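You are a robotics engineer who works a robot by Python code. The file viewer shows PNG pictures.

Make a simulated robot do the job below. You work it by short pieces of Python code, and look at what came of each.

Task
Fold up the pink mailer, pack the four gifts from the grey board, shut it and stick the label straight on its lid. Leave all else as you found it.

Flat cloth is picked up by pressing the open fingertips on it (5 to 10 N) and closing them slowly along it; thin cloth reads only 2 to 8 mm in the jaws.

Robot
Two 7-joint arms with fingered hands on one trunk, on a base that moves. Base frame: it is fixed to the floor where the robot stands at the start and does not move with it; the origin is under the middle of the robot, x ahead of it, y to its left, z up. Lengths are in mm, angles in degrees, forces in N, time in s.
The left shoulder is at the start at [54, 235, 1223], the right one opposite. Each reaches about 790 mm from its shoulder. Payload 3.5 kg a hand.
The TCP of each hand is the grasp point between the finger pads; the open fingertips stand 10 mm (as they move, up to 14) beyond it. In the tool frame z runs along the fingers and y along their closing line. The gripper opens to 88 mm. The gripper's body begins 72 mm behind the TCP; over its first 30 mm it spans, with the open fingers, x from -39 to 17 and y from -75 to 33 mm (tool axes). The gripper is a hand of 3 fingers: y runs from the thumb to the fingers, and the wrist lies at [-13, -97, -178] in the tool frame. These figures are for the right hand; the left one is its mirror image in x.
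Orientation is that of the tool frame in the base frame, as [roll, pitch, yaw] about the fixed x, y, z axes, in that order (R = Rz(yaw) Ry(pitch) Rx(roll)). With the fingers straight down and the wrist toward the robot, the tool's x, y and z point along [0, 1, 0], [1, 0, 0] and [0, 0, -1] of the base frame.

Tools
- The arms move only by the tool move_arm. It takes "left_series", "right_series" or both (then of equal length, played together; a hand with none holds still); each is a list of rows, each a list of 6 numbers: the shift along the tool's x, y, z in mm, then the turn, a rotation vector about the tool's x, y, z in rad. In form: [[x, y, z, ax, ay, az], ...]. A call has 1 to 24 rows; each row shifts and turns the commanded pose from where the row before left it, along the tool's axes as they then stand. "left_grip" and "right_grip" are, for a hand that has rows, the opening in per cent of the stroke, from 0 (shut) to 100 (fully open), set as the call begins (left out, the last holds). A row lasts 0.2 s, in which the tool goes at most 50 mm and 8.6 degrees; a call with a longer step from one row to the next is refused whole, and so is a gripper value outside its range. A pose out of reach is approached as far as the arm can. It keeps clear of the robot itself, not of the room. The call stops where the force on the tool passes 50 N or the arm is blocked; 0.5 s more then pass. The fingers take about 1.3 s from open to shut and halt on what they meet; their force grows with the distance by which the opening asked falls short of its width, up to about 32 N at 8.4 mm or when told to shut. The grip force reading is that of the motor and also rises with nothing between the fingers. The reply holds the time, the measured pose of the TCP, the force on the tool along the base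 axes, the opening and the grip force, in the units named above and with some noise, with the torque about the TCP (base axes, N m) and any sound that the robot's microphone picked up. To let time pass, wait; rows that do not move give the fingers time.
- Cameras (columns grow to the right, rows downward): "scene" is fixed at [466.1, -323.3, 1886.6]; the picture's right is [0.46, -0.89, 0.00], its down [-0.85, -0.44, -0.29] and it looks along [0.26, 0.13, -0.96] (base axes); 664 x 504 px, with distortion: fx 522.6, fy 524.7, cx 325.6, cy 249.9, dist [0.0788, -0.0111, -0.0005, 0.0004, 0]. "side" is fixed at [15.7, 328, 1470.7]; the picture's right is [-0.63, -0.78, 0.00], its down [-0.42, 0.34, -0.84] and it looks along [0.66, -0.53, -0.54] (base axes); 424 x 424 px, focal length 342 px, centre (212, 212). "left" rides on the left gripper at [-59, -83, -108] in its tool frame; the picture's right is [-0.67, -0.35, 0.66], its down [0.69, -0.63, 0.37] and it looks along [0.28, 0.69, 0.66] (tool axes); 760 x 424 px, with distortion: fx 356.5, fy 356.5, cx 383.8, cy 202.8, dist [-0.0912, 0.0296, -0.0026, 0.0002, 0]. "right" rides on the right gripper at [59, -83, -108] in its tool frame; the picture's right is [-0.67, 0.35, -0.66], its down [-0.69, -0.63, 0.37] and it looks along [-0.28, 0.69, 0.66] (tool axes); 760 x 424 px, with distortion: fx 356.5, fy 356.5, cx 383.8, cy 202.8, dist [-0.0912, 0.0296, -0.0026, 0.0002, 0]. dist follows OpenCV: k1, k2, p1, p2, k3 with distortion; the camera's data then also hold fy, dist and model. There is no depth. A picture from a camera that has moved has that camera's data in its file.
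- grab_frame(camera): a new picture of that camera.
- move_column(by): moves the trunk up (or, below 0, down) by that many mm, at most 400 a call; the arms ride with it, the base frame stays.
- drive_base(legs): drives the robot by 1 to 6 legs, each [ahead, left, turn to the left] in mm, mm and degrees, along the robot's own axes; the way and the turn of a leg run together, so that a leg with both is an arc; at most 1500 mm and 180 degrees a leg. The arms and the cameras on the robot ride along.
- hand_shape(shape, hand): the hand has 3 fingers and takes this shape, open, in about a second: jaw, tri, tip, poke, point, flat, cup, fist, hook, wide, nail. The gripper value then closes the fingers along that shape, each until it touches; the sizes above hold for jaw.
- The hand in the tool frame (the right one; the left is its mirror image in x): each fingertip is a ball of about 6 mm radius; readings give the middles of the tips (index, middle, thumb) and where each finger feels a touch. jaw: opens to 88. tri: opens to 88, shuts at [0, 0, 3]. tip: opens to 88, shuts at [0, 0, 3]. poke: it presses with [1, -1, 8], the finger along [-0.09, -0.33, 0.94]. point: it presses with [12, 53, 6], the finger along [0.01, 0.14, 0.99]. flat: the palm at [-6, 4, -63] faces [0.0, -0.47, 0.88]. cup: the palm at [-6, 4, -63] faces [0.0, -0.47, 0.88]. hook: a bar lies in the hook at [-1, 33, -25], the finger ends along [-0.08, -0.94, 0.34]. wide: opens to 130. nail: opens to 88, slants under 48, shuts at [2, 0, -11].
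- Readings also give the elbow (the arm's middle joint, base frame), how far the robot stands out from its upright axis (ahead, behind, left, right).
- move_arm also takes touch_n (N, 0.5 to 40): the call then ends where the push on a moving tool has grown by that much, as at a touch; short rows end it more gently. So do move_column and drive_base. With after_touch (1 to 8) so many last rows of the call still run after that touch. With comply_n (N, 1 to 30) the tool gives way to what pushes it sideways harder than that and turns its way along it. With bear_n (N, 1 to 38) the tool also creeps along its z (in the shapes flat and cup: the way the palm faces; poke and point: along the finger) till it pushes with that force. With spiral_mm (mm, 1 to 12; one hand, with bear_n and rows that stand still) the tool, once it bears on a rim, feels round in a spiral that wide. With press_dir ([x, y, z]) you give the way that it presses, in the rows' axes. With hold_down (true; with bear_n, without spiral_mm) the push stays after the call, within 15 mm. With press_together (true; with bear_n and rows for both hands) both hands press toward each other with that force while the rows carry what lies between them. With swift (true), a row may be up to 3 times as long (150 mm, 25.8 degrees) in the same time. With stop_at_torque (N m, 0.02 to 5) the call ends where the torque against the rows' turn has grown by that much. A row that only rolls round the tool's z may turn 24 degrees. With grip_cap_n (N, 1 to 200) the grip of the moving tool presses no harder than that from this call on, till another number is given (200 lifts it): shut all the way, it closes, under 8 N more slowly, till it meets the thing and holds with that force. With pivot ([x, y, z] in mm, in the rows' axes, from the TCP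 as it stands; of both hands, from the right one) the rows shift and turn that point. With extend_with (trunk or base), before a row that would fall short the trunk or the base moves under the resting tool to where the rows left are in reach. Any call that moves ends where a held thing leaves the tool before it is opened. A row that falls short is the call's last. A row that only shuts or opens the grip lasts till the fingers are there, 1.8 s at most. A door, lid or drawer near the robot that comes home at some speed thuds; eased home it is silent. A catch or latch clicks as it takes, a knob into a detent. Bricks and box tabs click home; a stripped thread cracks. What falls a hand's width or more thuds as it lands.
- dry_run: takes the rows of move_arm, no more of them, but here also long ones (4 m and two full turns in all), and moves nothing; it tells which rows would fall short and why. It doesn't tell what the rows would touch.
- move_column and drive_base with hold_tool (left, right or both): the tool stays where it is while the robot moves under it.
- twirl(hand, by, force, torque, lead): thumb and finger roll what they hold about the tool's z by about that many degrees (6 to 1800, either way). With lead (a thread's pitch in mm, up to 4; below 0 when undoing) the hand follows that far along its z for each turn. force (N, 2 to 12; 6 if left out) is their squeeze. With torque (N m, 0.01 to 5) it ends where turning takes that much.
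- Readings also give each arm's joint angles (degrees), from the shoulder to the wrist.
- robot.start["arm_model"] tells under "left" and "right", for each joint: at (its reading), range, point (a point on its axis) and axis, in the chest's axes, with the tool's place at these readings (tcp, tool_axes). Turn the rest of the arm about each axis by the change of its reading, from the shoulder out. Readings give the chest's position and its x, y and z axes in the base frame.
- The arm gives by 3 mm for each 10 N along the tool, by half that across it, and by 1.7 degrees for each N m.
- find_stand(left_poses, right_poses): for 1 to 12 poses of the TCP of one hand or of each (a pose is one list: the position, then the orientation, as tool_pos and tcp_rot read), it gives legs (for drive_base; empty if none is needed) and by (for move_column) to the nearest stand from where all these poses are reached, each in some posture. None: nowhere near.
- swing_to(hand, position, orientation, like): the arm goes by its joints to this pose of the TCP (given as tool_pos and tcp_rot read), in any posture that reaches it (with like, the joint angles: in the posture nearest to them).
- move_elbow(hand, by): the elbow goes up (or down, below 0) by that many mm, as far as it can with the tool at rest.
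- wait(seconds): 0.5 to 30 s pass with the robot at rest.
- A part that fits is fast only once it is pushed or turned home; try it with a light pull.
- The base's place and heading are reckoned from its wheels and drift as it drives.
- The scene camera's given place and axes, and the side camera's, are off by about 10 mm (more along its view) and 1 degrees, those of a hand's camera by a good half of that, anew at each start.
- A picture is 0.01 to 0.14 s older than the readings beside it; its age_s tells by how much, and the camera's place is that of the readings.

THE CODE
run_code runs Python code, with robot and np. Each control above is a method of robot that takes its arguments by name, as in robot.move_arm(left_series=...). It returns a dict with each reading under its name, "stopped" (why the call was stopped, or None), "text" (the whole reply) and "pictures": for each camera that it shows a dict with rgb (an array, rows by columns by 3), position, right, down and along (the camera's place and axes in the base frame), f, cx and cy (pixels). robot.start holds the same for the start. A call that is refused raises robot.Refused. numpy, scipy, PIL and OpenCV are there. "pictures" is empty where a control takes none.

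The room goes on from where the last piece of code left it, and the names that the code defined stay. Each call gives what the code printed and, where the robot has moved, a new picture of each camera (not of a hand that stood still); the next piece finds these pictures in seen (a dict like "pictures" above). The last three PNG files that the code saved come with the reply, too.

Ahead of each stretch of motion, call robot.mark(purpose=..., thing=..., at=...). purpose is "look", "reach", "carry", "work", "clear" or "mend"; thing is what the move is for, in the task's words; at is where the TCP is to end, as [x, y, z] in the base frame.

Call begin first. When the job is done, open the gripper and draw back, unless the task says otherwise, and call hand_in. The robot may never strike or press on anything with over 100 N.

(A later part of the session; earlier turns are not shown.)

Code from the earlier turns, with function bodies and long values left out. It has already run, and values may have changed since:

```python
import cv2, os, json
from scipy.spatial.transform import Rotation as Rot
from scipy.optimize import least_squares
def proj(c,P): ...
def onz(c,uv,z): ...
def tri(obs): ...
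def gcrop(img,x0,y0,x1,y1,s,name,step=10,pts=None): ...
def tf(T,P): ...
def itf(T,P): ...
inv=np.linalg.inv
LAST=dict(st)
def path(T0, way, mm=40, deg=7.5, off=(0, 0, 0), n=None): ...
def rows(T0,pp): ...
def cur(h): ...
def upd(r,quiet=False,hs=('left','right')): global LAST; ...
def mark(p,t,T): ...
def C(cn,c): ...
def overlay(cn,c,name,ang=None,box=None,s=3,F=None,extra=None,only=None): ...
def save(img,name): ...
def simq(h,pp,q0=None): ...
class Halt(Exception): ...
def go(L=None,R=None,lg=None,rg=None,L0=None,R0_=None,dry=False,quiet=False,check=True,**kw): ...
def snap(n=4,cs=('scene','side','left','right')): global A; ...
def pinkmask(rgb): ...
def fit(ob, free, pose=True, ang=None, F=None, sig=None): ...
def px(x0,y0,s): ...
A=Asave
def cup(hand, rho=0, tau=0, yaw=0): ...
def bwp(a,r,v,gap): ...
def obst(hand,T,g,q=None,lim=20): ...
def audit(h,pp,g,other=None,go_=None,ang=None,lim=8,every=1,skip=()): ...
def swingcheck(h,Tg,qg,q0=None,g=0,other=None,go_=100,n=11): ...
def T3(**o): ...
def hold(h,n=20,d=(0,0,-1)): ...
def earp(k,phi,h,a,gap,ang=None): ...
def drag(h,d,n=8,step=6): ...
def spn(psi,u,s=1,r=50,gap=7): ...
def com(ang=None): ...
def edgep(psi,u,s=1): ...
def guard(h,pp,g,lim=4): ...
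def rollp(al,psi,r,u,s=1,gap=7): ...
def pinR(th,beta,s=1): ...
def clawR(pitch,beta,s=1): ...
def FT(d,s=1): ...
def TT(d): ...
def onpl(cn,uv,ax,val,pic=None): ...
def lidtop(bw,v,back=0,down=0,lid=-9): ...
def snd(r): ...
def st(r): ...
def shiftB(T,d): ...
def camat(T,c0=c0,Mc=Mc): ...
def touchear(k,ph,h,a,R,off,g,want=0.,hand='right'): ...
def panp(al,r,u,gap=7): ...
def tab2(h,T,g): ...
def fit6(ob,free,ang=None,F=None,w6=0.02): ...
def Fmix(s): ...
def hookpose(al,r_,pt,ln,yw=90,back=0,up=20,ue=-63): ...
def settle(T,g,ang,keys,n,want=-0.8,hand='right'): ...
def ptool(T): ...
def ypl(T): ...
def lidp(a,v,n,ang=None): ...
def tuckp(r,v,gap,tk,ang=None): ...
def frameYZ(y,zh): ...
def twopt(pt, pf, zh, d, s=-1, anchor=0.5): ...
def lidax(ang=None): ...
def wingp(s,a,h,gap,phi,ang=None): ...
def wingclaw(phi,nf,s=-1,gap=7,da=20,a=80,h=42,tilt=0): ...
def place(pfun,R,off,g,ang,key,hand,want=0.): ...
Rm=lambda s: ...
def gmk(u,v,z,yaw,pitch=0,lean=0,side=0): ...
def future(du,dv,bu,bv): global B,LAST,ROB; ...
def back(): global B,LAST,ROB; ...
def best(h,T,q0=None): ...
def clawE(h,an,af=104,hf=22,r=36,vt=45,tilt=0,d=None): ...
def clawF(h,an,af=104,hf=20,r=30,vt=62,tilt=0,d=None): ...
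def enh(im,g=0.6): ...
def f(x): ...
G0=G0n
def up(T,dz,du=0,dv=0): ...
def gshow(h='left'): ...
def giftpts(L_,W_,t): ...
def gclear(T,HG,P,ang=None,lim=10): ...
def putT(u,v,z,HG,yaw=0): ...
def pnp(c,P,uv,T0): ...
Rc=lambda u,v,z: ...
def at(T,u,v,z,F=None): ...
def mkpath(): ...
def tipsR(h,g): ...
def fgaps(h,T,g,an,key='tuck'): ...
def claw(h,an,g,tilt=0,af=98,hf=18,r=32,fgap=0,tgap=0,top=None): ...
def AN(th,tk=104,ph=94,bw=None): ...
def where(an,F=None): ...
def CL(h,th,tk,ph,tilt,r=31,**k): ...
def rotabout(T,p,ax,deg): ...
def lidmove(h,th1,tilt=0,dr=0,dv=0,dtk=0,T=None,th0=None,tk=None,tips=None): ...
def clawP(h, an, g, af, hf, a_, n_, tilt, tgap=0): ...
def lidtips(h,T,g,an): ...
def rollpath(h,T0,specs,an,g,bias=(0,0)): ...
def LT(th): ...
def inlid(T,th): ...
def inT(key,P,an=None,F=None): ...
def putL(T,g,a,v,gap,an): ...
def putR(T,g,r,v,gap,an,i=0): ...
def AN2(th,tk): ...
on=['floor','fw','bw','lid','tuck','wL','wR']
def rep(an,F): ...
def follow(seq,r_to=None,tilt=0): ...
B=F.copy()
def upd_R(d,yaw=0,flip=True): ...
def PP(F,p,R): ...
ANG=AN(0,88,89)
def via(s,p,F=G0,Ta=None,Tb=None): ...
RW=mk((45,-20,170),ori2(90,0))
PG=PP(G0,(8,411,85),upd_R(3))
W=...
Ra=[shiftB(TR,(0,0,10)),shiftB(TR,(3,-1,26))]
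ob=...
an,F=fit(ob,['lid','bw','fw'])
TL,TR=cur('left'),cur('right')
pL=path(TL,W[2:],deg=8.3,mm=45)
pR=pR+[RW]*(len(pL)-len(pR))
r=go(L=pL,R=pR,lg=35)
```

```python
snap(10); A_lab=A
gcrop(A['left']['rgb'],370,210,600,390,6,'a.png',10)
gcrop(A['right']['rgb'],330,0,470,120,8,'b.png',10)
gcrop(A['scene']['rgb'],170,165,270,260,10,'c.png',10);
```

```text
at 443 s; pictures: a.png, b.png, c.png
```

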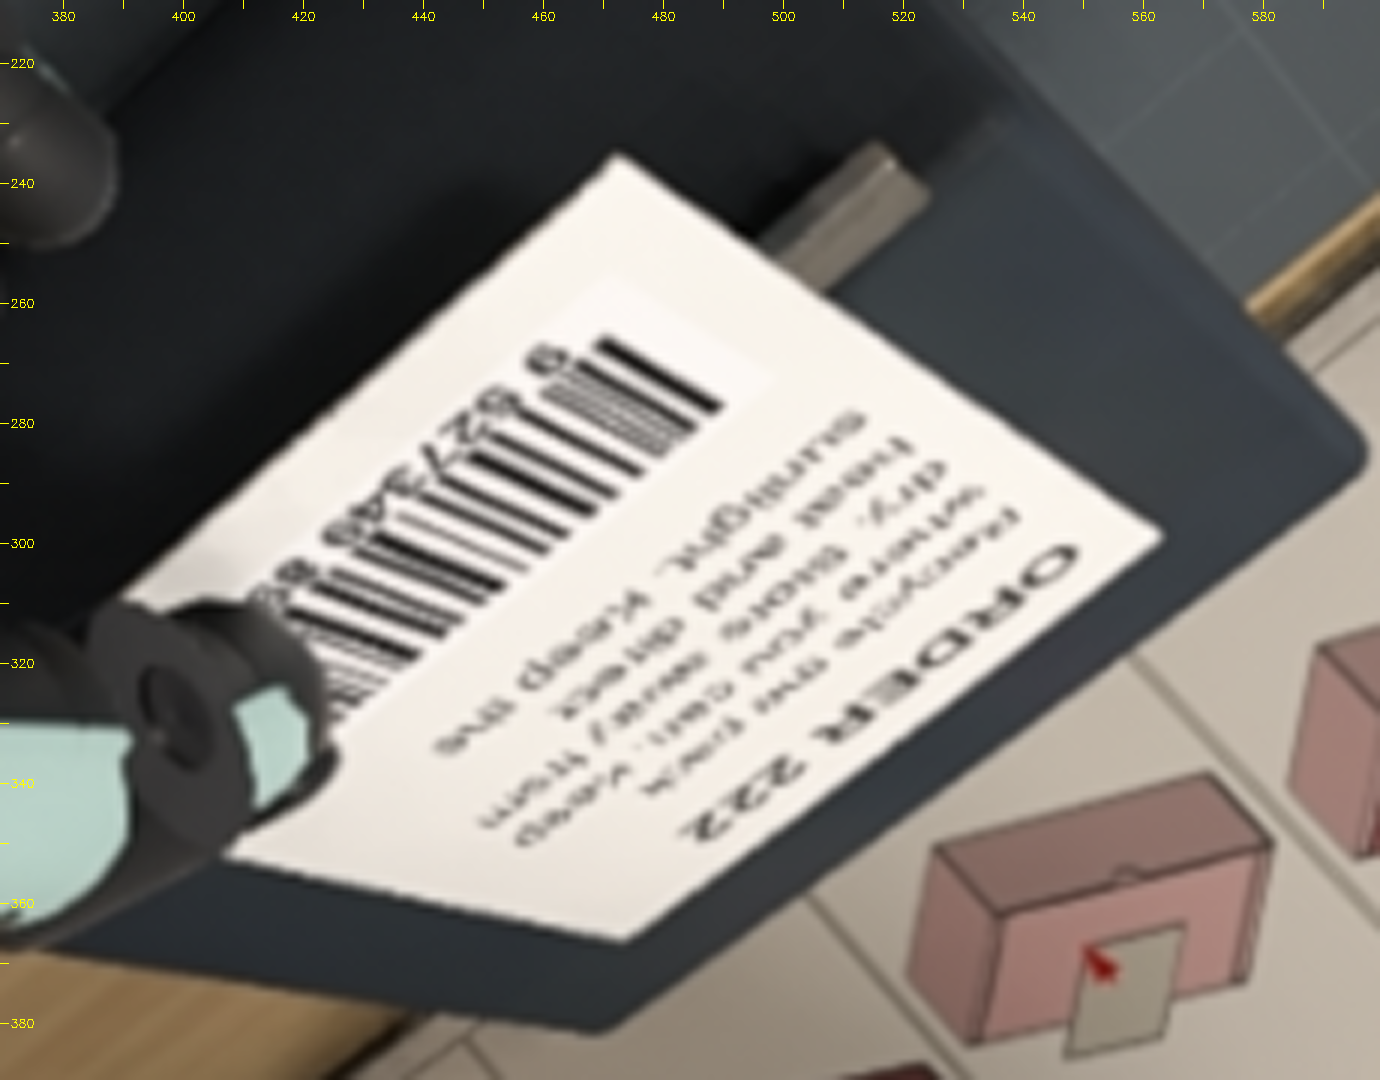

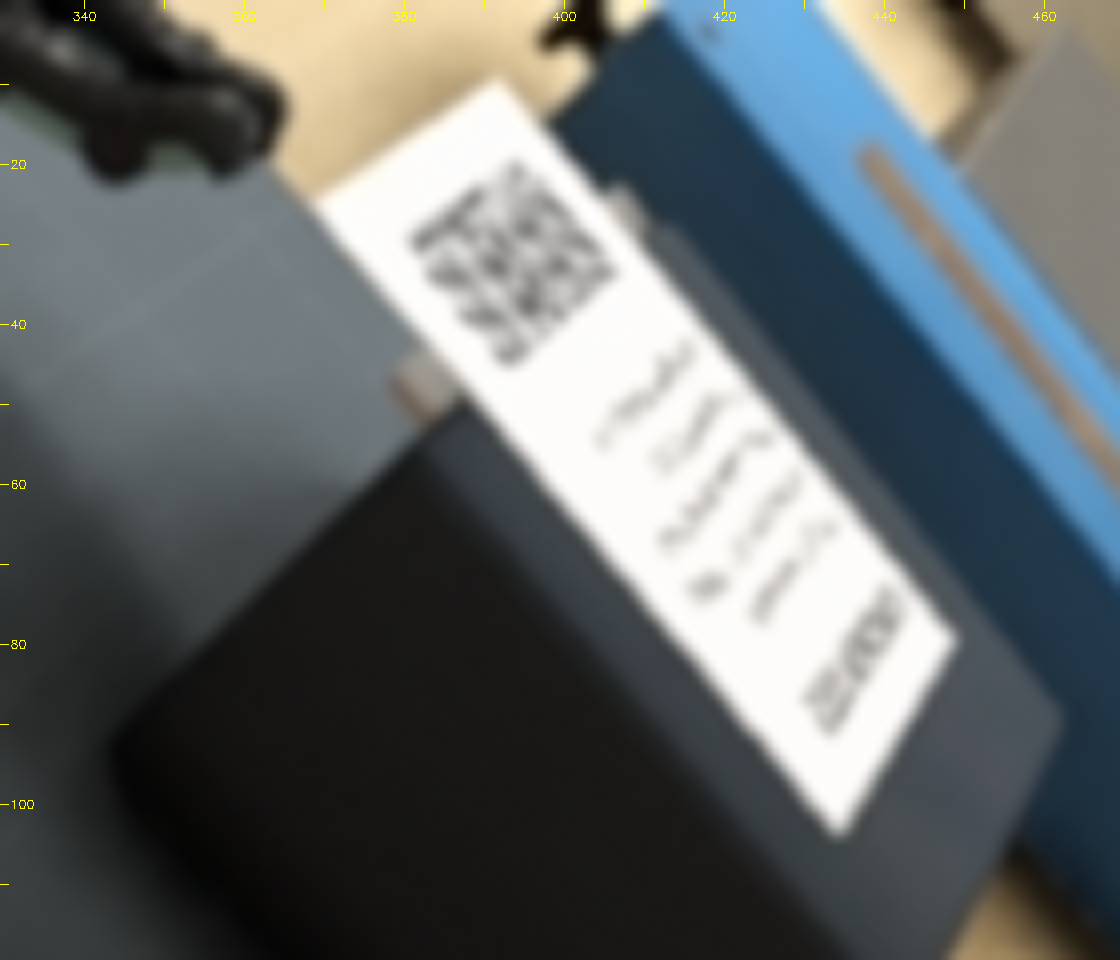

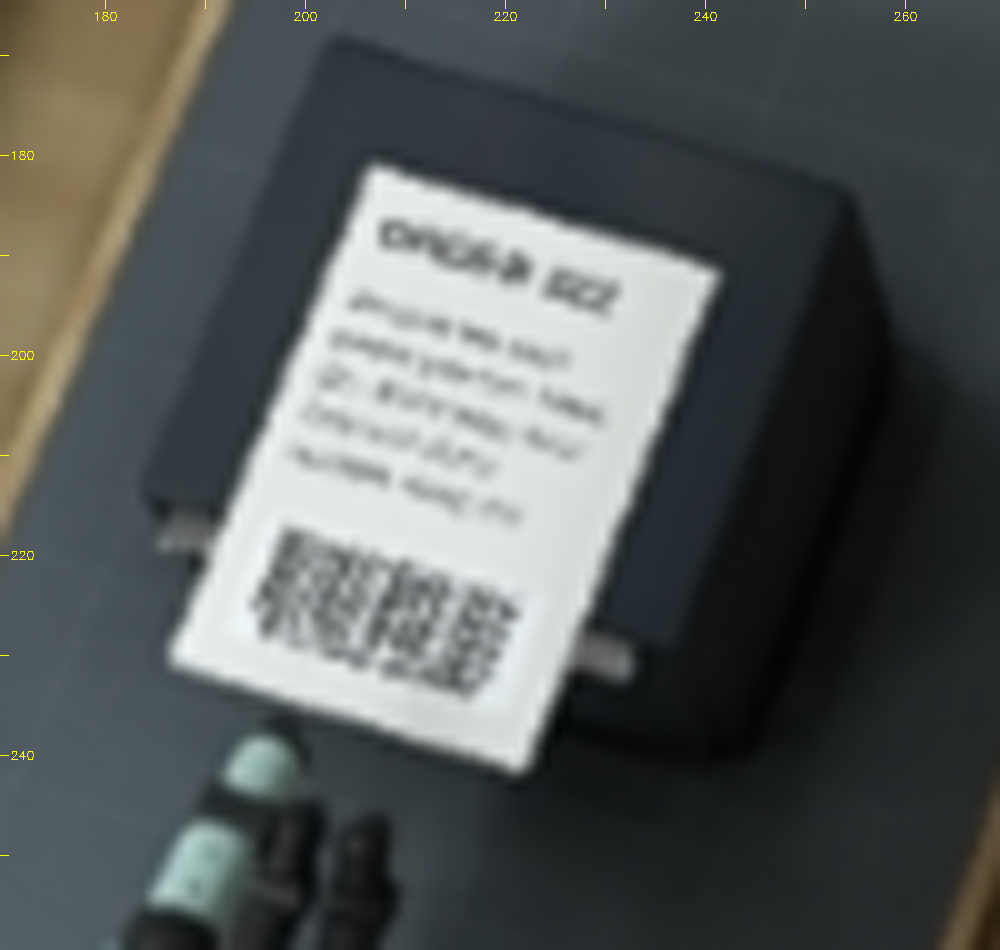

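```python
cl,cr,cs,cd=[C(k,A[k]) for k in('left','right','scene','side')]
P={'FL':[(cl,(472.3,234.8)),(cr,(391.8,9)),(cs,(186.2,230.8))],'BL':[(cl,(563.8,299)),(cr,(449.3,79.5)),(cs,(206.5,180.8))],'BR':[(cl,(473.8,366.7)),(cr,(434.3,104.5)),(cs,(241.8,191.6))],'FR':[(cr,(368.8,25)),(cs,(222.2,242.2))],'plL':[(cl,(516.5,233.5)),(cr,(407,22.5)),(cs,(185.3,219.3))]}
LP={}
for k,o in P.items():
    p,e=tri(o); LP[k]=p; print(k,np.round(itf(G0,p),1),[x.tolist() for x in e],'| L+scene',np.round(itf(G0,tri([o[0],o[-1]])[0]),1))
for z in (81,83,85):
    q={k:itf(G0,onz(cl,o[0][1],800.5+z)[0]) for k,o in P.items() if o[0][0] is cl}
    print(z,{k:v.round(1).tolist() for k,v in q.items()},np.linalg.norm(q['FL']-q['BL']).round(1),np.linalg.norm(q['BR']-q['BL']).round(1), np.degrees(np.arctan2(*(q['BL']-q['FL'])[1::-1])).round(2))
print('scene yaw',[np.degrees(np.arctan2(*(itf(G0,onz(cs,b,883.5)[0])-itf(G0,onz(cs,a,883.5)[0]))[1::-1])).round(2) for a,b in (((186.2,230.8),(206.5,180.8)),((222.2,242.2),(241.8,191.6)))])
print(LAST['left_fingertips'])
```

```text
FL [ 31.8 448.3  82.3] [[2.2, -1.3], [-0.3, -0.6], [0.6, -0.0]] | L+scene [ 30.6 448.3  83.5]
BL [146.7 446.7  83.4] [[1.0, -1.3], [-0.1, -0.8], [0.8, -0.1]] | L+scene [145.2 446.7  84.6]
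BR [145.7 369.5  82.9] [[-0.1, -1.5], [0.0, -1.1], [0.6, -0.3]] | L+scene [143.9 370.   84.5]
FR [ 30.8 372.8  81.5] [[-1.0, -0.5], [0.0, -0.6]] | L+scene [ 30.8 372.8  81.5]
plL [ 55.5 459.8  81.2] [[1.6, -0.8], [-0.9, -0.7], [0.5, -0.5]] | L+scene [ 53.8 459.6  82.2]
81 {'FL': [33.2, 446.9, 81.0], 'BL': [153.9, 444.9, 81.0], 'BR': [153.3, 365.7, 81.0], 'plL': [55.4, 459.1, 81.0]} 120.7 79.2 -0.97
83 {'FL': [30.4, 447.5, 83.0], 'BL': [148.4, 445.5, 83.0], 'BR': [147.8, 368.1, 83.0], 'plL': [52.1, 459.4, 83.0]} 118.0 77.4 -0.97
85 {'FL': [27.7, 448.1, 85.0], 'BL': [142.9, 446.2, 85.0], 'BR': [142.4, 370.5, 85.0], 'plL': [48.9, 459.7, 85.0]} 115.3 75.7 -0.97
scene yaw [np.float64(-0.48), np.float64(-0.76)]
[[-5.2, 21.2, 3.4], [8.4, 21.1, 2.3], [0.2, -22.1, 3.1]]
at 443 s; pictures: none, as the robot has not moved
```

```python
GL=PP(G0,(40,410.3,83),upd_R(2,-0.8))
TL=cur('left')
mark('reach','label',GL)
r=go(L=path(TL,[(GL,11)]),touch_n=3); st(r)
print(np.round(itf(G0,cur('left')[:3,3]),1))
if not r['stopped']:
    r=upd(robot.move_arm(left_series=[[0]*6],left_grip=0,grip_cap_n=20),hs=('left',)); st(r)
    print(np.round(itf(G0,cur('left')[:3,3]),1),LAST['left_fingertips'],LAST.get('left_touch'))
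snap(4)
gcrop(A['left']['rgb'],280,150,600,390,4,'a.png',10)
gcrop(A['right']['rgb'],330,0,470,120,8,'b.png',10);
```

```text
t 444.7 stopped None
left tcpB [-46.2 316.5  81.4] F [ 0.5  0.2 -0.1] w 30.7 ff 0.0 tipsB [[-43.7, 321.8, 60.1], [-44.7, 308.2, 60.2], [-42.3, 316.2, 103.4]] q [86.0, 57.0, -144.0, 132.0, 20.0, -97.0, -1.0] elb [578.0, 150.0, 1222.0]
  > left joints allow a turn about the tool's z of: [80.0, -170.0]
L w 30.7 ff 0.0 F [0.5, 0.3, -0.1] | R tcp [ 44.3 -19.4 168.9] F [-0.2, 0.6, 0.1] w 41.2 ff 0.0 None
SOUND: []
[ 41.4 411.5  81.4]
t 446.6 stopped None
left tcpB [-46.6 316.6  81.3] F [ 0.8  0.3 -0.7] w 0.0 ff 20.1 tipsB [[-44.0, 321.3, 77.5], [-41.9, 307.5, 78.5], [-43.7, 317.1, 85.9]] q [86.0, 57.0, -144.0, 132.0, 20.0, -97.0, -1.0] elb [578.0, 150.0, 1222.0]
  > left_mean force: [-0.05, 0.02, -0.06]
  > left_touch: [[-5.1, -0.1, 1.7], [8.6, -0.4, 3.3], [0.1, -0.5, 3.3]]
  > right_mean force: [0.15, 0.03, -0.15]
  > left joints allow a turn about the tool's z of: [80.0, -170.0]
L w 0.0 ff 20.1 F [0.7, 0.4, -0.7] | R tcp [ 44.3 -19.5 168.9] F [0.2, 0.1, 0.0] w 41.2 ff 0.0 None
SOUND: []
[ 41.  411.5  81.3] [[-4.7, 3.7, 2.8], [9.1, 2.6, 4.8], [-0.5, -4.7, 2.7]] [[-5.1, -0.1, 1.7], [8.6, -0.4, 3.3], [0.1, -0.5, 3.3]]
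at 447 s; pictures: scene, left, side, a.png, b.png
```

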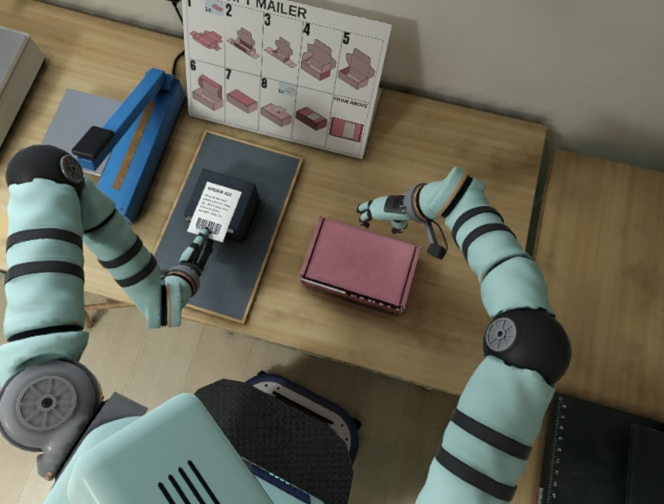

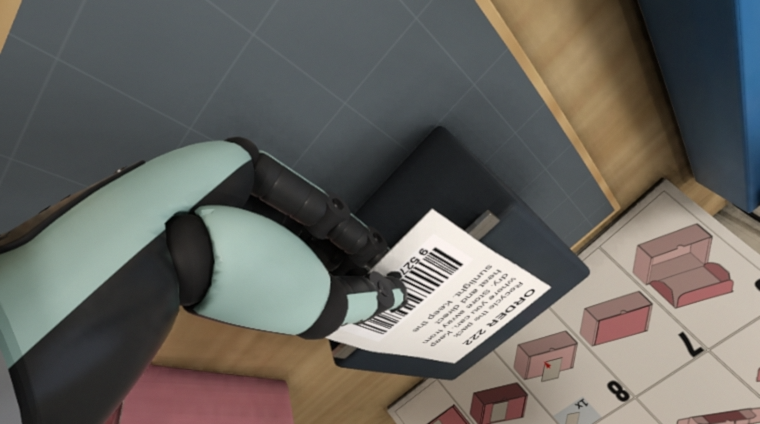

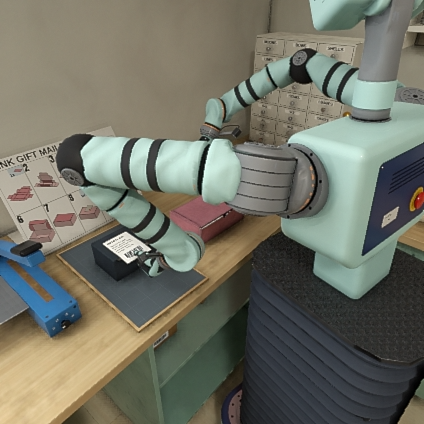

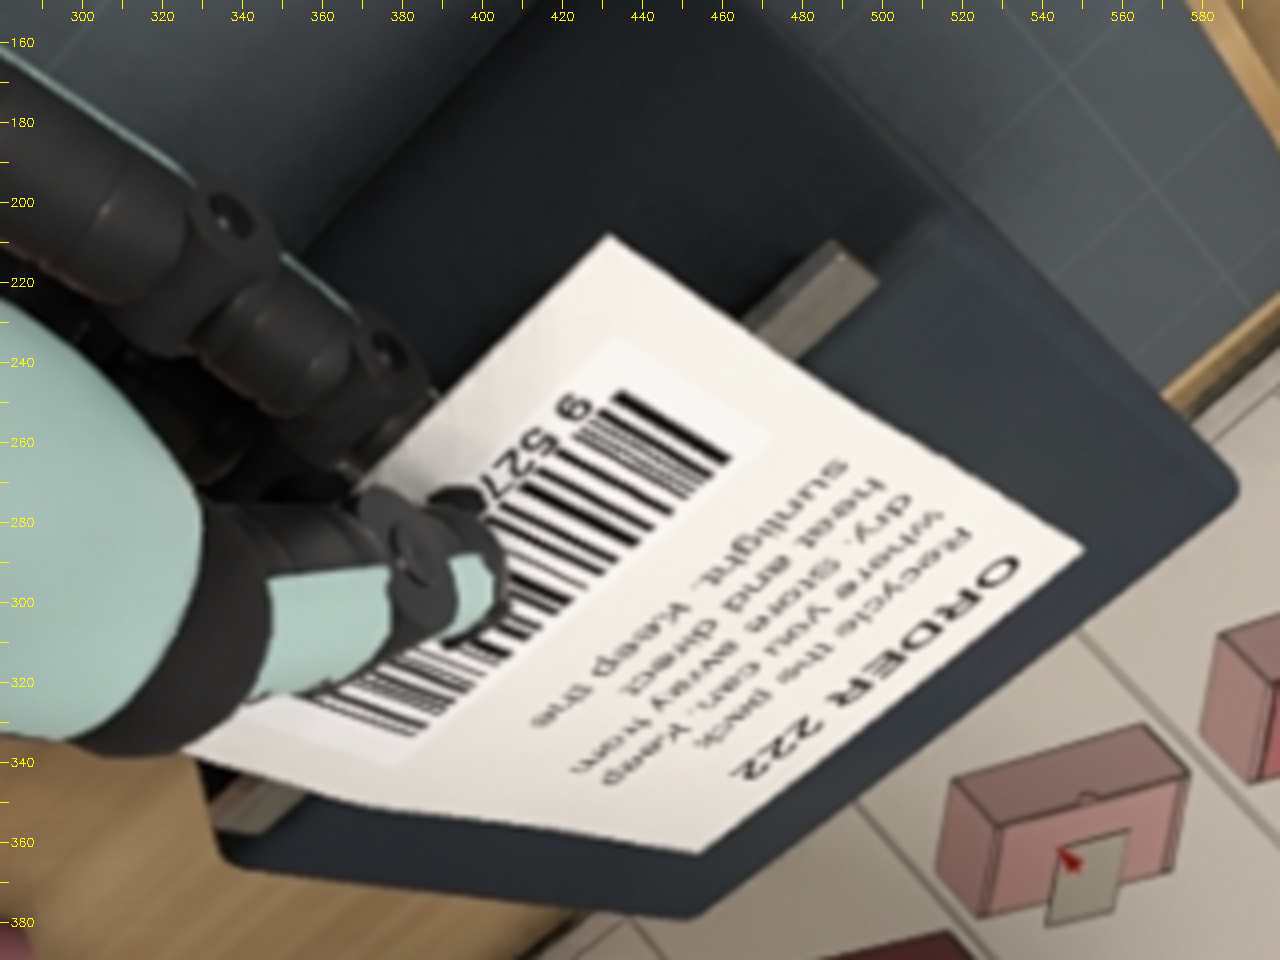

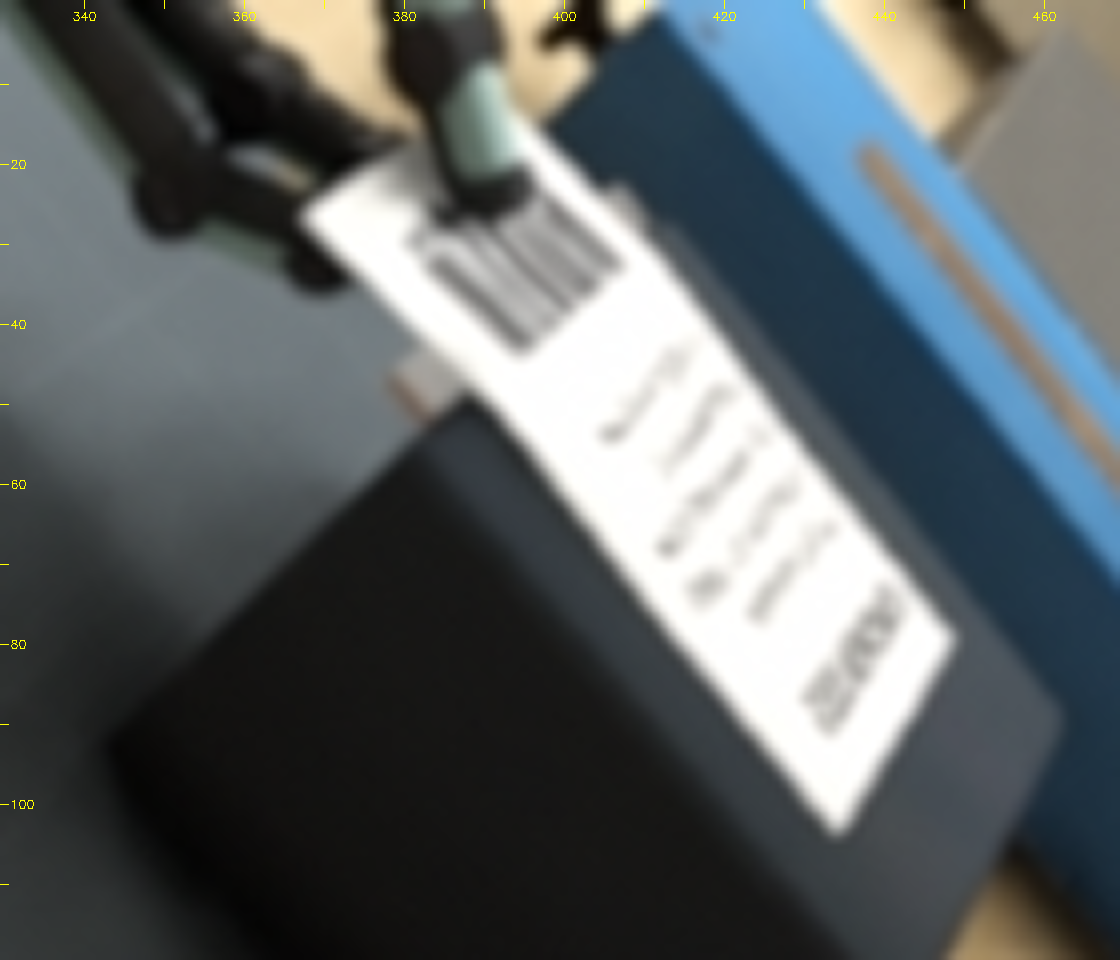

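```python
TL=cur('left')
arc=[(42,90,6),(44,100,12),(47.5,110,18),(52,120,23),(56,130,26),(60,140,28),(63,150,28)]
pL=[PP(G0,(u,411.3,z),upd_R(d,-0.8)) for u,z,d in arc]
print(simq('left',pL)[-1])
mark('work','label',pL[-1])
r=go(L=pL,touch_n=5); st(r)
print(np.round(itf(G0,cur('left')[:3,3]),1),LAST['left_fingertips'],LAST.get('left_touch'))
snap(4)
gcrop(A['left']['rgb'],280,150,640,424,4,'a.png',10)
gcrop(A['right']['rgb'],330,0,500,140,7,'b.png',10)
gcrop(A['side']['rgb'],80,200,200,300,9,'c.png',10);
```

```text
([117, 71, -146, 134, 51, -49, -51], np.float64(0.0), [-179, 469, 549])
t 450.0 stopped None
left tcpB [-25.8 317.7 150.6] F [-0.3  0.2  0. ] w 0.0 ff 20.1 tipsB [[-25.4, 321.2, 146.6], [-24.7, 309.5, 146.9], [-21.8, 318.1, 152.2]] q [114.0, 75.0, -142.0, 134.0, 53.0, -52.0, -54.0] elb [514.0, 186.0, 1347.0]
  > left_touch: [[-5.0, 0.7, 2.2], [8.2, -1.1, 3.6], [-0.7, -0.1, 1.8]]
  > left joints allow a turn about the tool's z of: [110.0, -60.0]
L w 0.0 ff 20.1 F [-0.3, 0.2, 0.0] | R tcp [ 44.2 -19.3 168.9] F [-0.4, 0.4, -0.2] w 41.2 ff 0.0 None
SOUND: []
[ 61.8 412.2 150.6] [[-3.5, 3.3, 2.2], [8.2, 2.8, 2.7], [-0.4, -3.3, 2.8]] [[-5.0, 0.7, 2.2], [8.2, -1.1, 3.6], [-0.7, -0.1, 1.8]]
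at 450 s; pictures: scene, left, side, a.png, b.png, c.png
```

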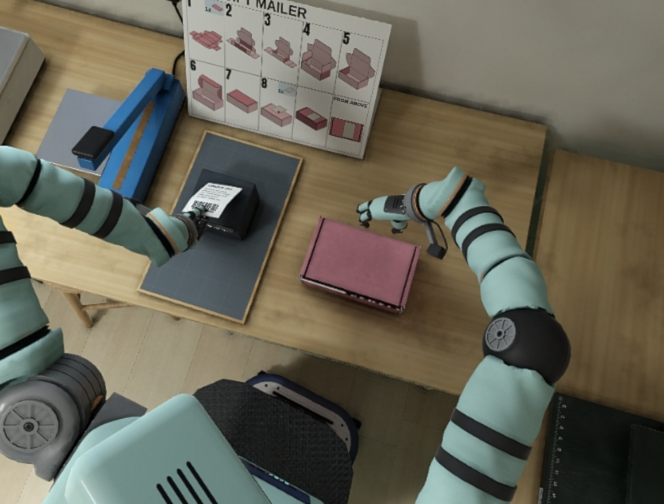

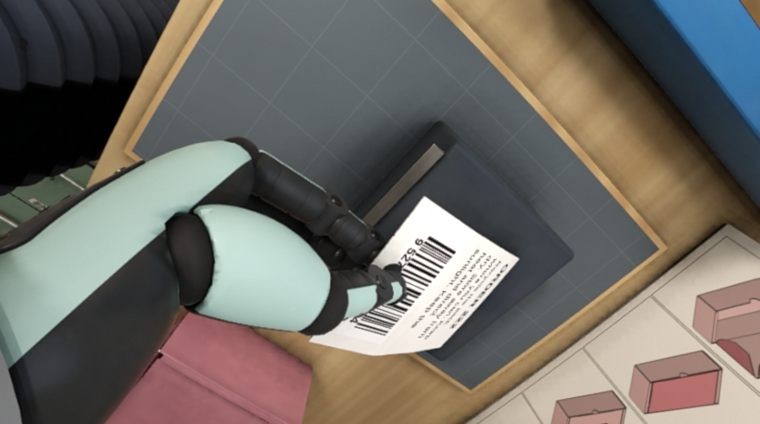

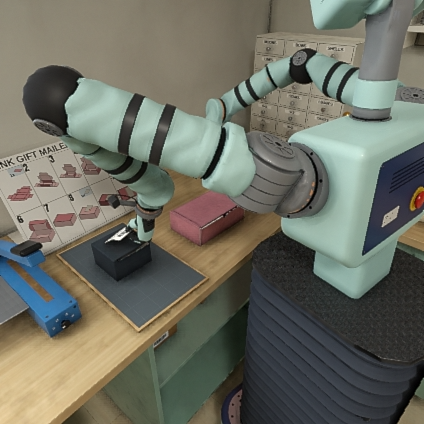

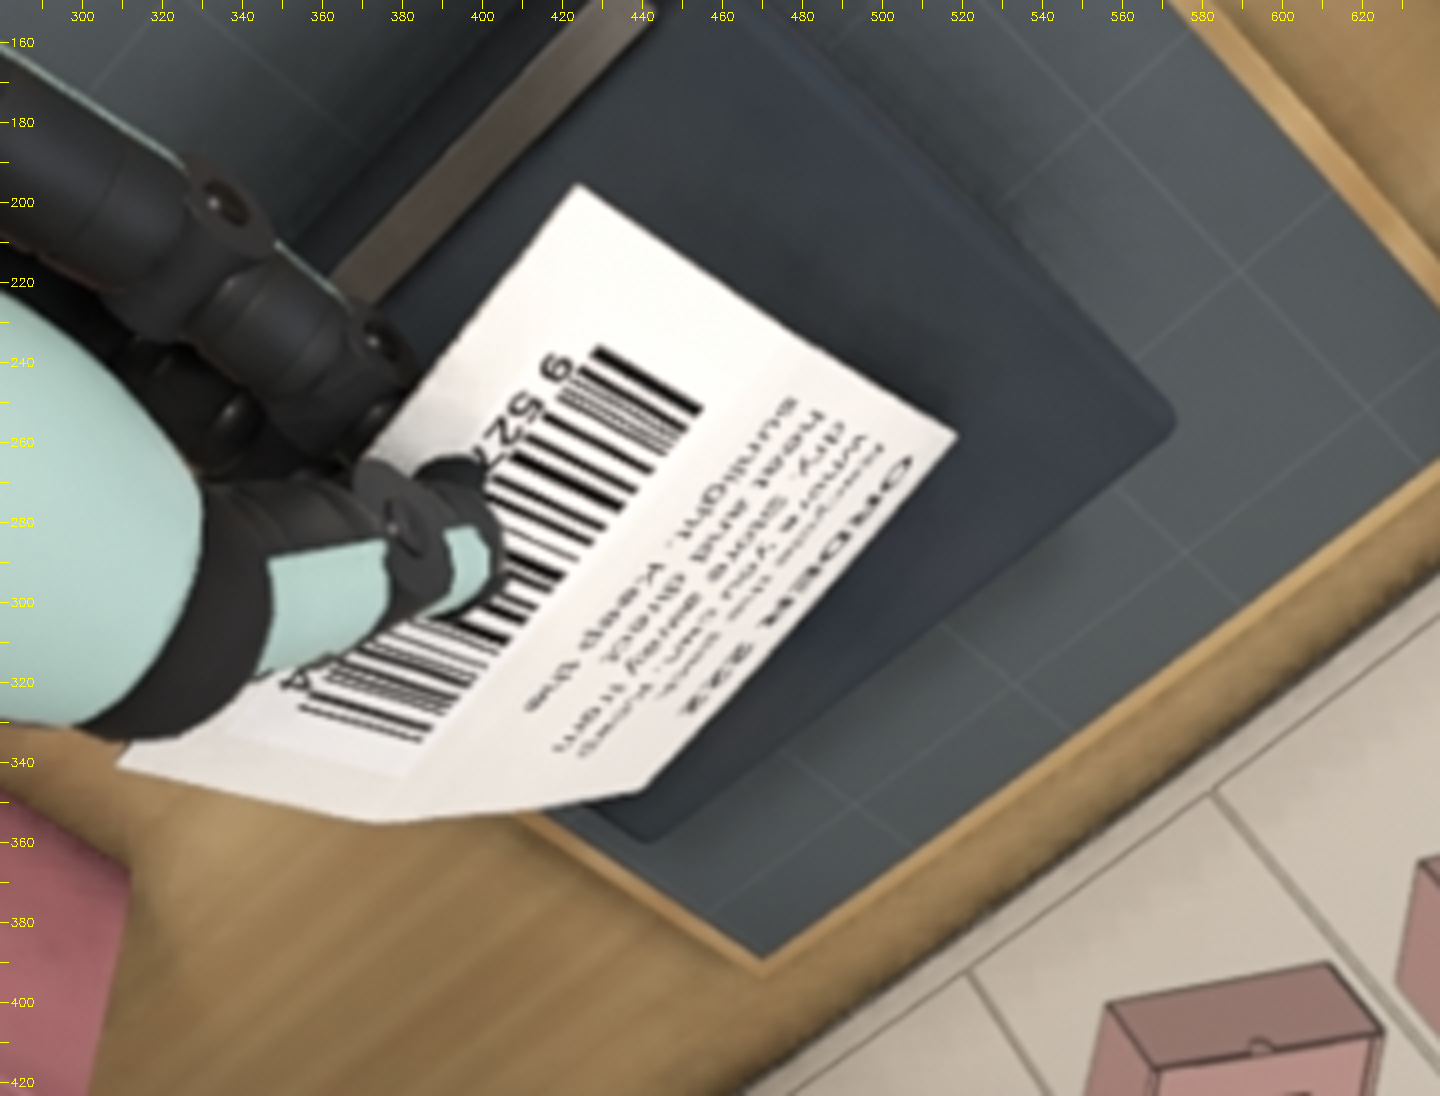

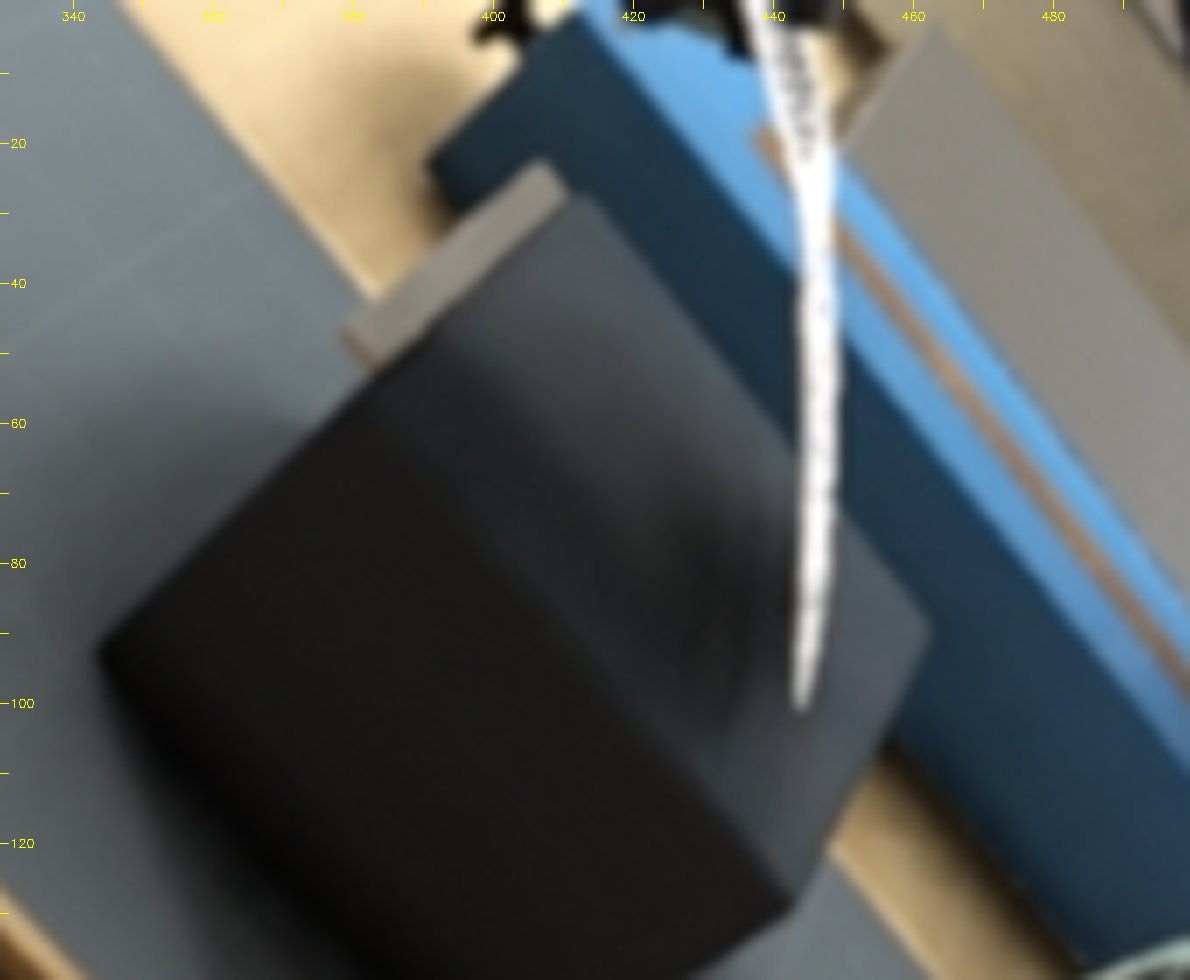

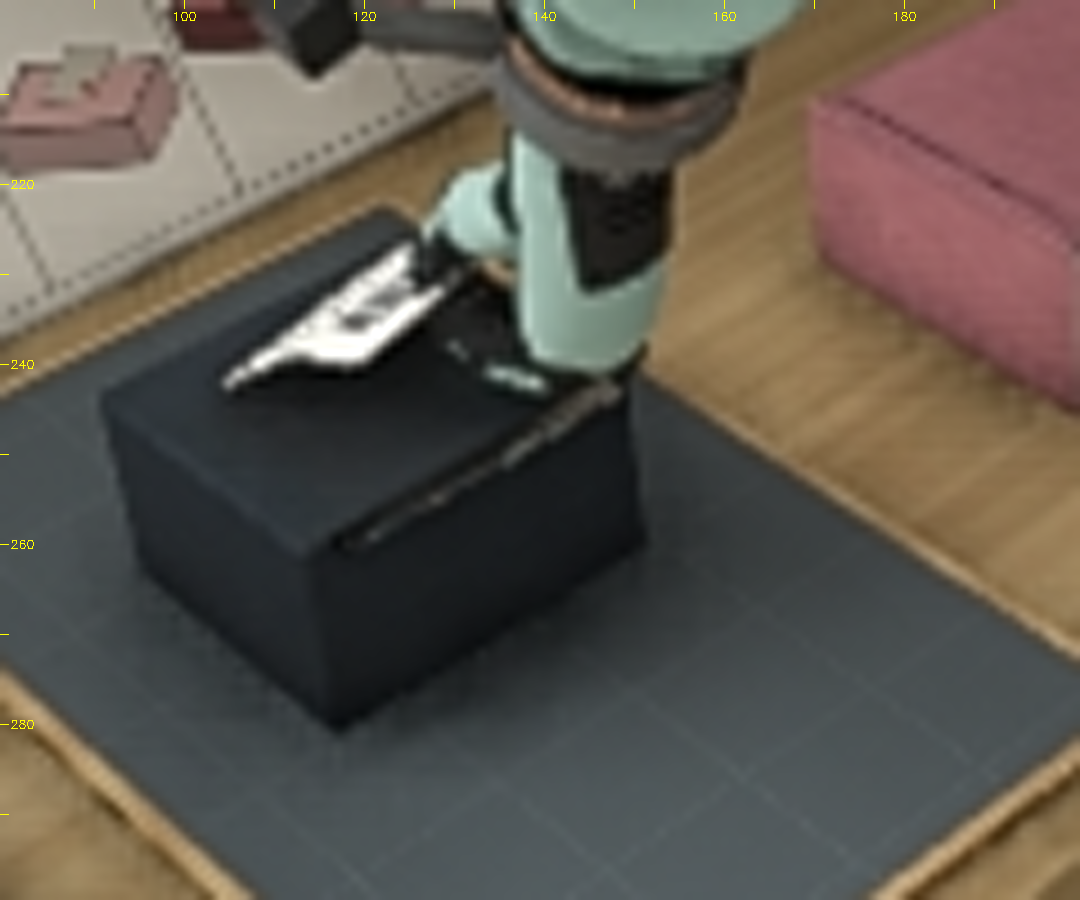

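```python
snap(8)
gcrop(A['scene']['rgb'],170,165,270,260,10,'a.png',10)
LL,LW=114.3,76.2
def labpts(X,h1,h2,sw,s1=38.1,s2=76.2):
    # X: pose of front edge centre (x along label, y to the left, z up); sw: list of (s,w)
    o=[]
    for s,w in sw:
        a=min(s,s1); b=min(max(s-s1,0),s2-s1); c=max(s-s2,0); t1=np.radians(h1); t2=np.radians(h1+h2)
        o.append([a+b*np.cos(t1)+c*np.cos(t2),w,-b*np.sin(t1)-c*np.sin(t2)])
    return tf(X,np.array(o))
def labfit(obs,X0,h=(12,4),fix=None):
    CC={k:C(k,A[k]) for k in A}
    def un(x):
        M=np.eye(4); M[:3,:3]=Rot.from_euler('xyz',x[3:6],degrees=True).as_matrix(); M[:3,3]=x[:3]; return X0@M
    def f(x):
        X=un(x); r=[]
        for cn,sw,uv in obs: r+=list((proj(CC[cn],labpts(X,x[6],x[7],[sw]))[0]-np.array(uv))*{'left':0.7,'right':0.5,'scene':0.6,'side':0.5}[cn])
        q=itf(X,tf(cur('left'),np.array([0,-0.2,2.5])))
        return np.r_[r,0.003*x[:6],0.02*(x[6]-h[0]),0.1*(x[7]-x[6]/3.2),q[2]*0.5]
    s=least_squares(f,np.r_[np.zeros(6),h],loss='soft_l1'); X=un(s.x)
    print('hinges',np.round(s.x[6:],1),'res',np.round(s.fun[:2*len(obs)].reshape(-1,2),1).tolist(),'off plane',round(s.fun[-1]*2,1)); return X,s.x[6],s.x[7]
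def labrep(X,h1,h2,F):
    e=Rot.from_matrix((inv(F)@X)[:3,:3]).as_euler('xyz',degrees=True); c=itf(F,labpts(X,h1,h2,[(0,LW/2),(0,-LW/2),(LL,LW/2),(LL,-LW/2)]))
    print('roll,pitch,yaw',np.round(e,1),'FL FR BL BR',np.round(c,1).tolist(),'pinch at',np.round(itf(X,tf(cur('left'),np.array([0,-0.2,2.5]))),1))
NOM=np.eye(4); NOM[:3,:3]=np.array([[0,0,1],[-1,0,0],[0,-1,0]]).T; NOM[:3,3]=[0,0,-9.5]
W2=LW/2
obs=[('left',(0,W2),(423.8,195.3)),('left',(LL,W2),(519,258.5)),('left',(LL,-W2),(439.7,347)),('left',(0,-W2),(308.5,341)),('left',(38.1,-W2),(373,355.2)),('right',(LL,-W2),(444,101)),('side',(LL,W2),(104,242.7)),('side',(0,W2),(119,240))]
X,h1,h2=labfit(obs,cur('left')@NOM); labrep(X,h1,h2,G0)
print(proj(C('scene',A['scene']),labpts(X,h1,h2,[(0,W2),(0,-W2),(LL,W2),(LL,-W2)])).round(1))
def labov(cn,X,h1,h2,name,box,s,extra=None):
    out=overlay(cn,A[cn],None,box=box,s=s,only=['lid'],extra=extra); cc=C(cn,A[cn])
    sw=[(t,W2) for t in np.linspace(0,LL,7)]+[(t,-W2) for t in np.linspace(LL,0,7)]+[(0,W2)]
    uv=(proj(cc,labpts(X,h1,h2,sw))-box[:2]+.5)*s
    cv2.polylines(out,[uv.astype(np.int32)],False,(255,0,0),1,cv2.LINE_AA); save(out,name)
labov('left',X,h1,h2,'b.png',(280,150,640,424),4); labov('right',X,h1,h2,'c.png',(330,0,500,140),7)
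```

```text
hinges [13.4  4. ] res [[0.4, 0.1], [-0.1, -0.1], [0.5, 0.2], [-0.3, 0.0], [0.0, 0.1], [-0.6, -0.7], [0.5, -0.1], [0.8, -0.2]] off plane 3.5
roll,pitch,yaw [-10.6  23.4  -1.4] FL FR BL BR [[49.3, 447.3, 145.4], [53.1, 372.3, 158.3], [143.6, 441.4, 82.8], [147.4, 366.3, 95.7]] pinch at [12.7  2.1  3.5]
[[182.6 211.7]
 [219.3 218.3]
 [209.3 182.8]
 [243.3 188.4]]
at 450 s; pictures: a.png, b.png, c.png
```

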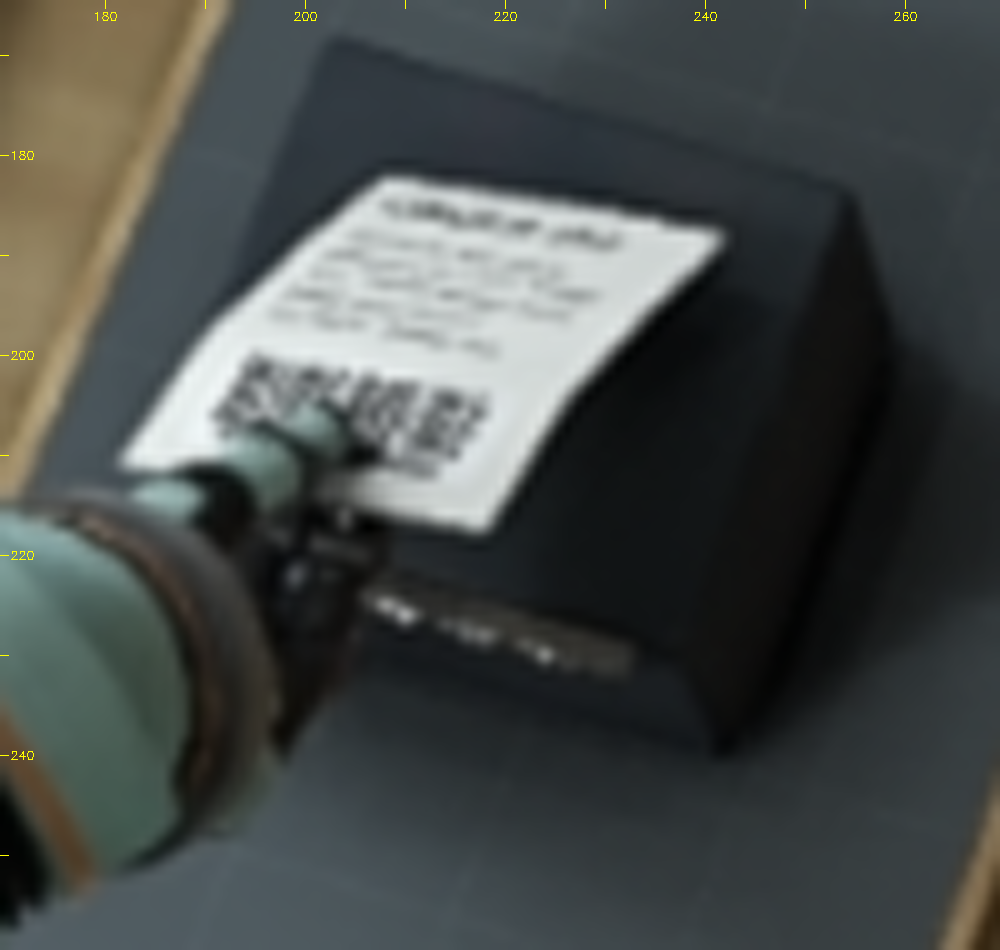

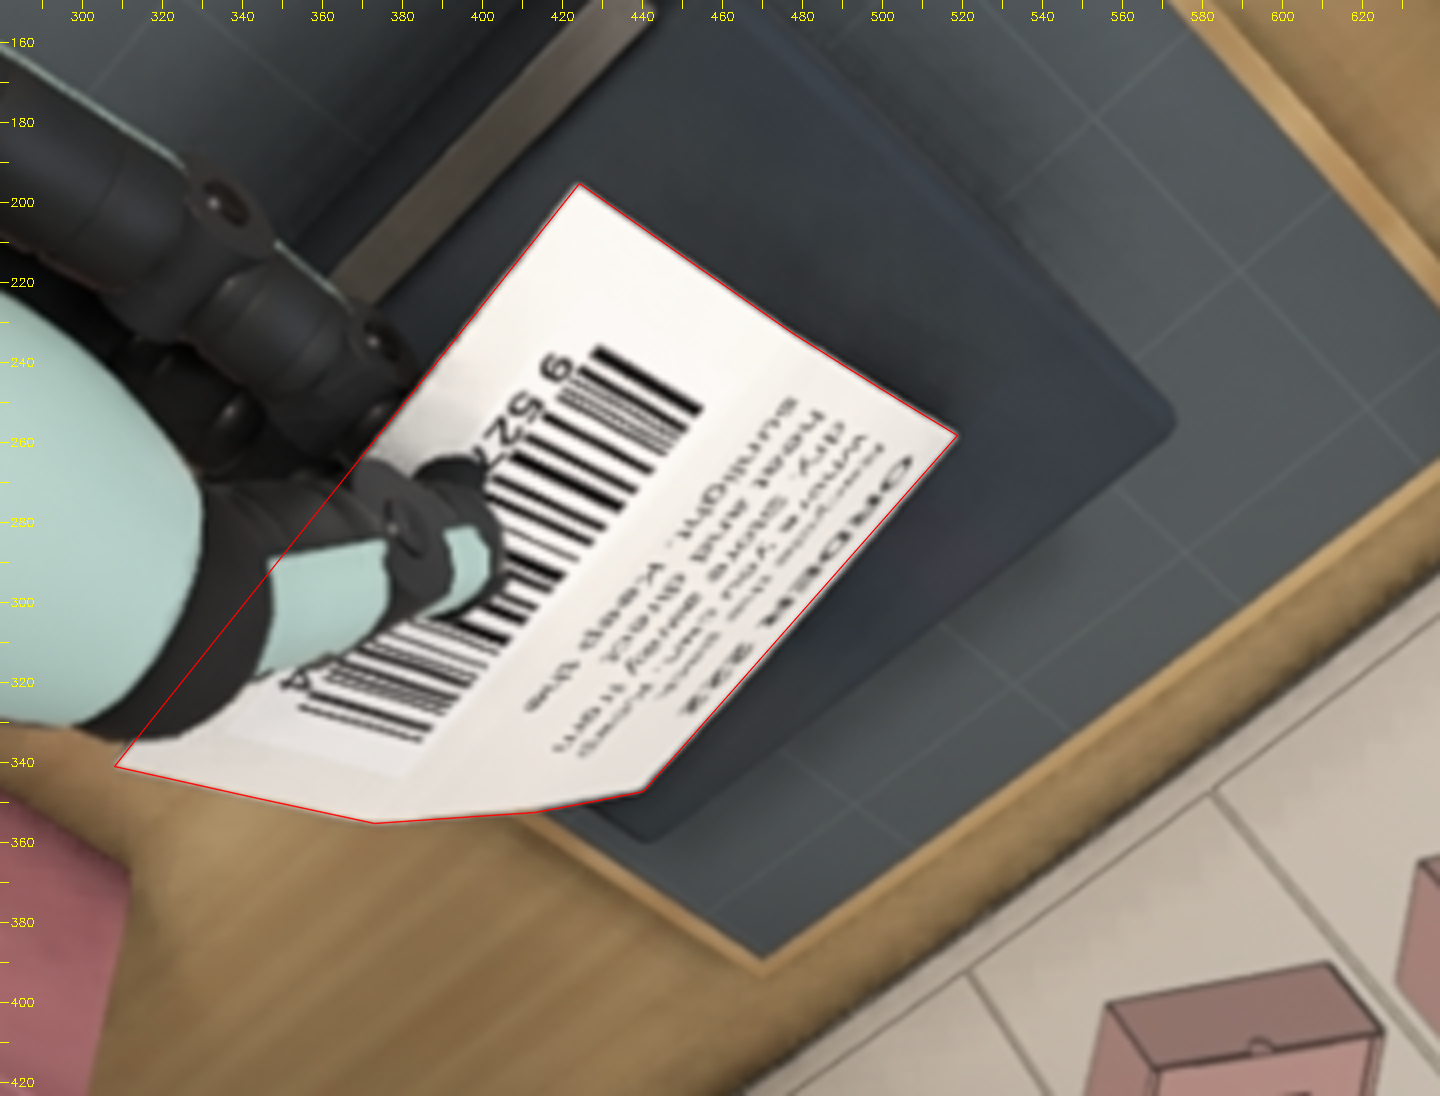

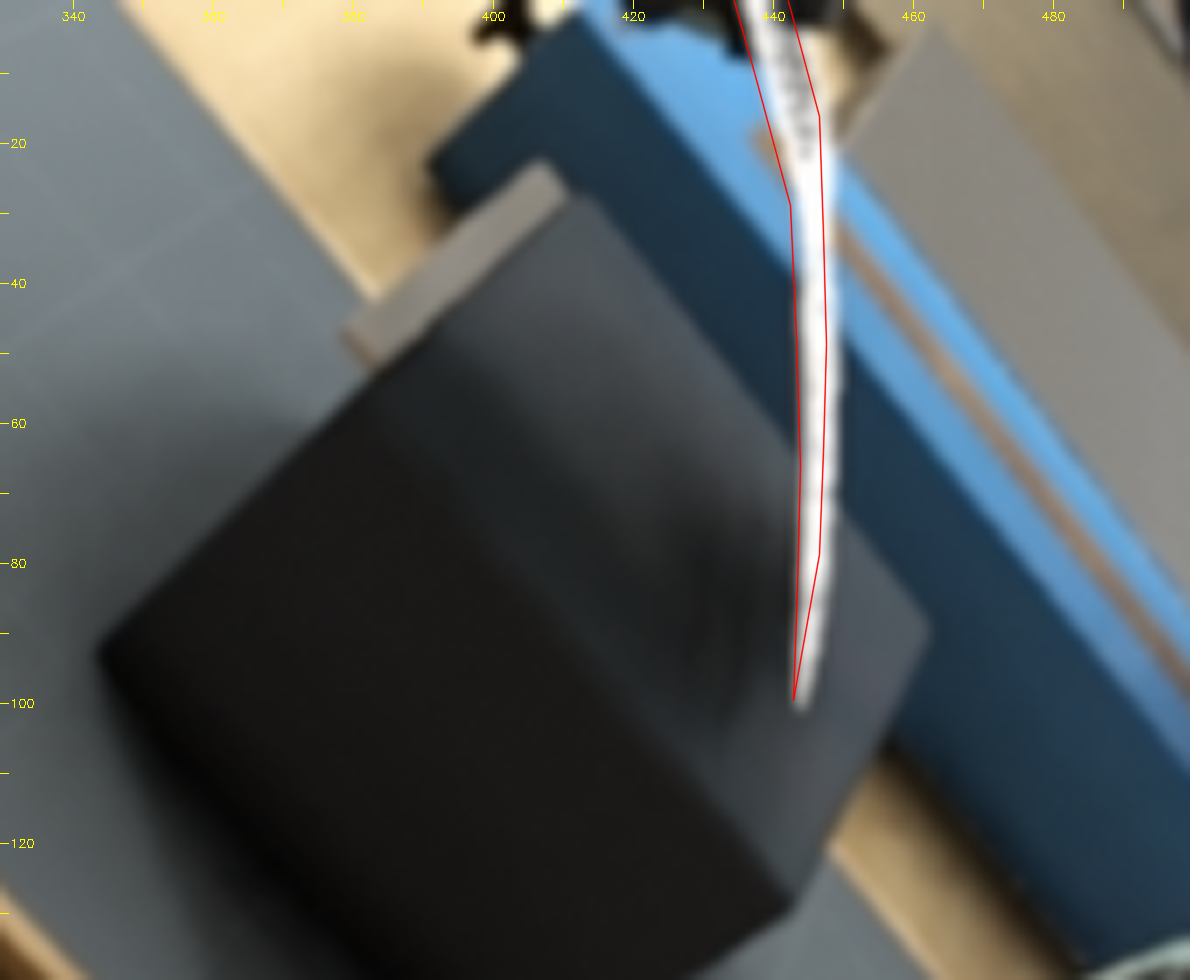

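```python
XH=inv(cur('left'))@X   # label frame in the hand
gcrop(A['right']['rgb'],0,50,400,424,3,'a.png',10)
gcrop(A['scene']['rgb'],290,205,435,325,9,'b.png',10);
```

```text
at 450 s; pictures: a.png, b.png
```

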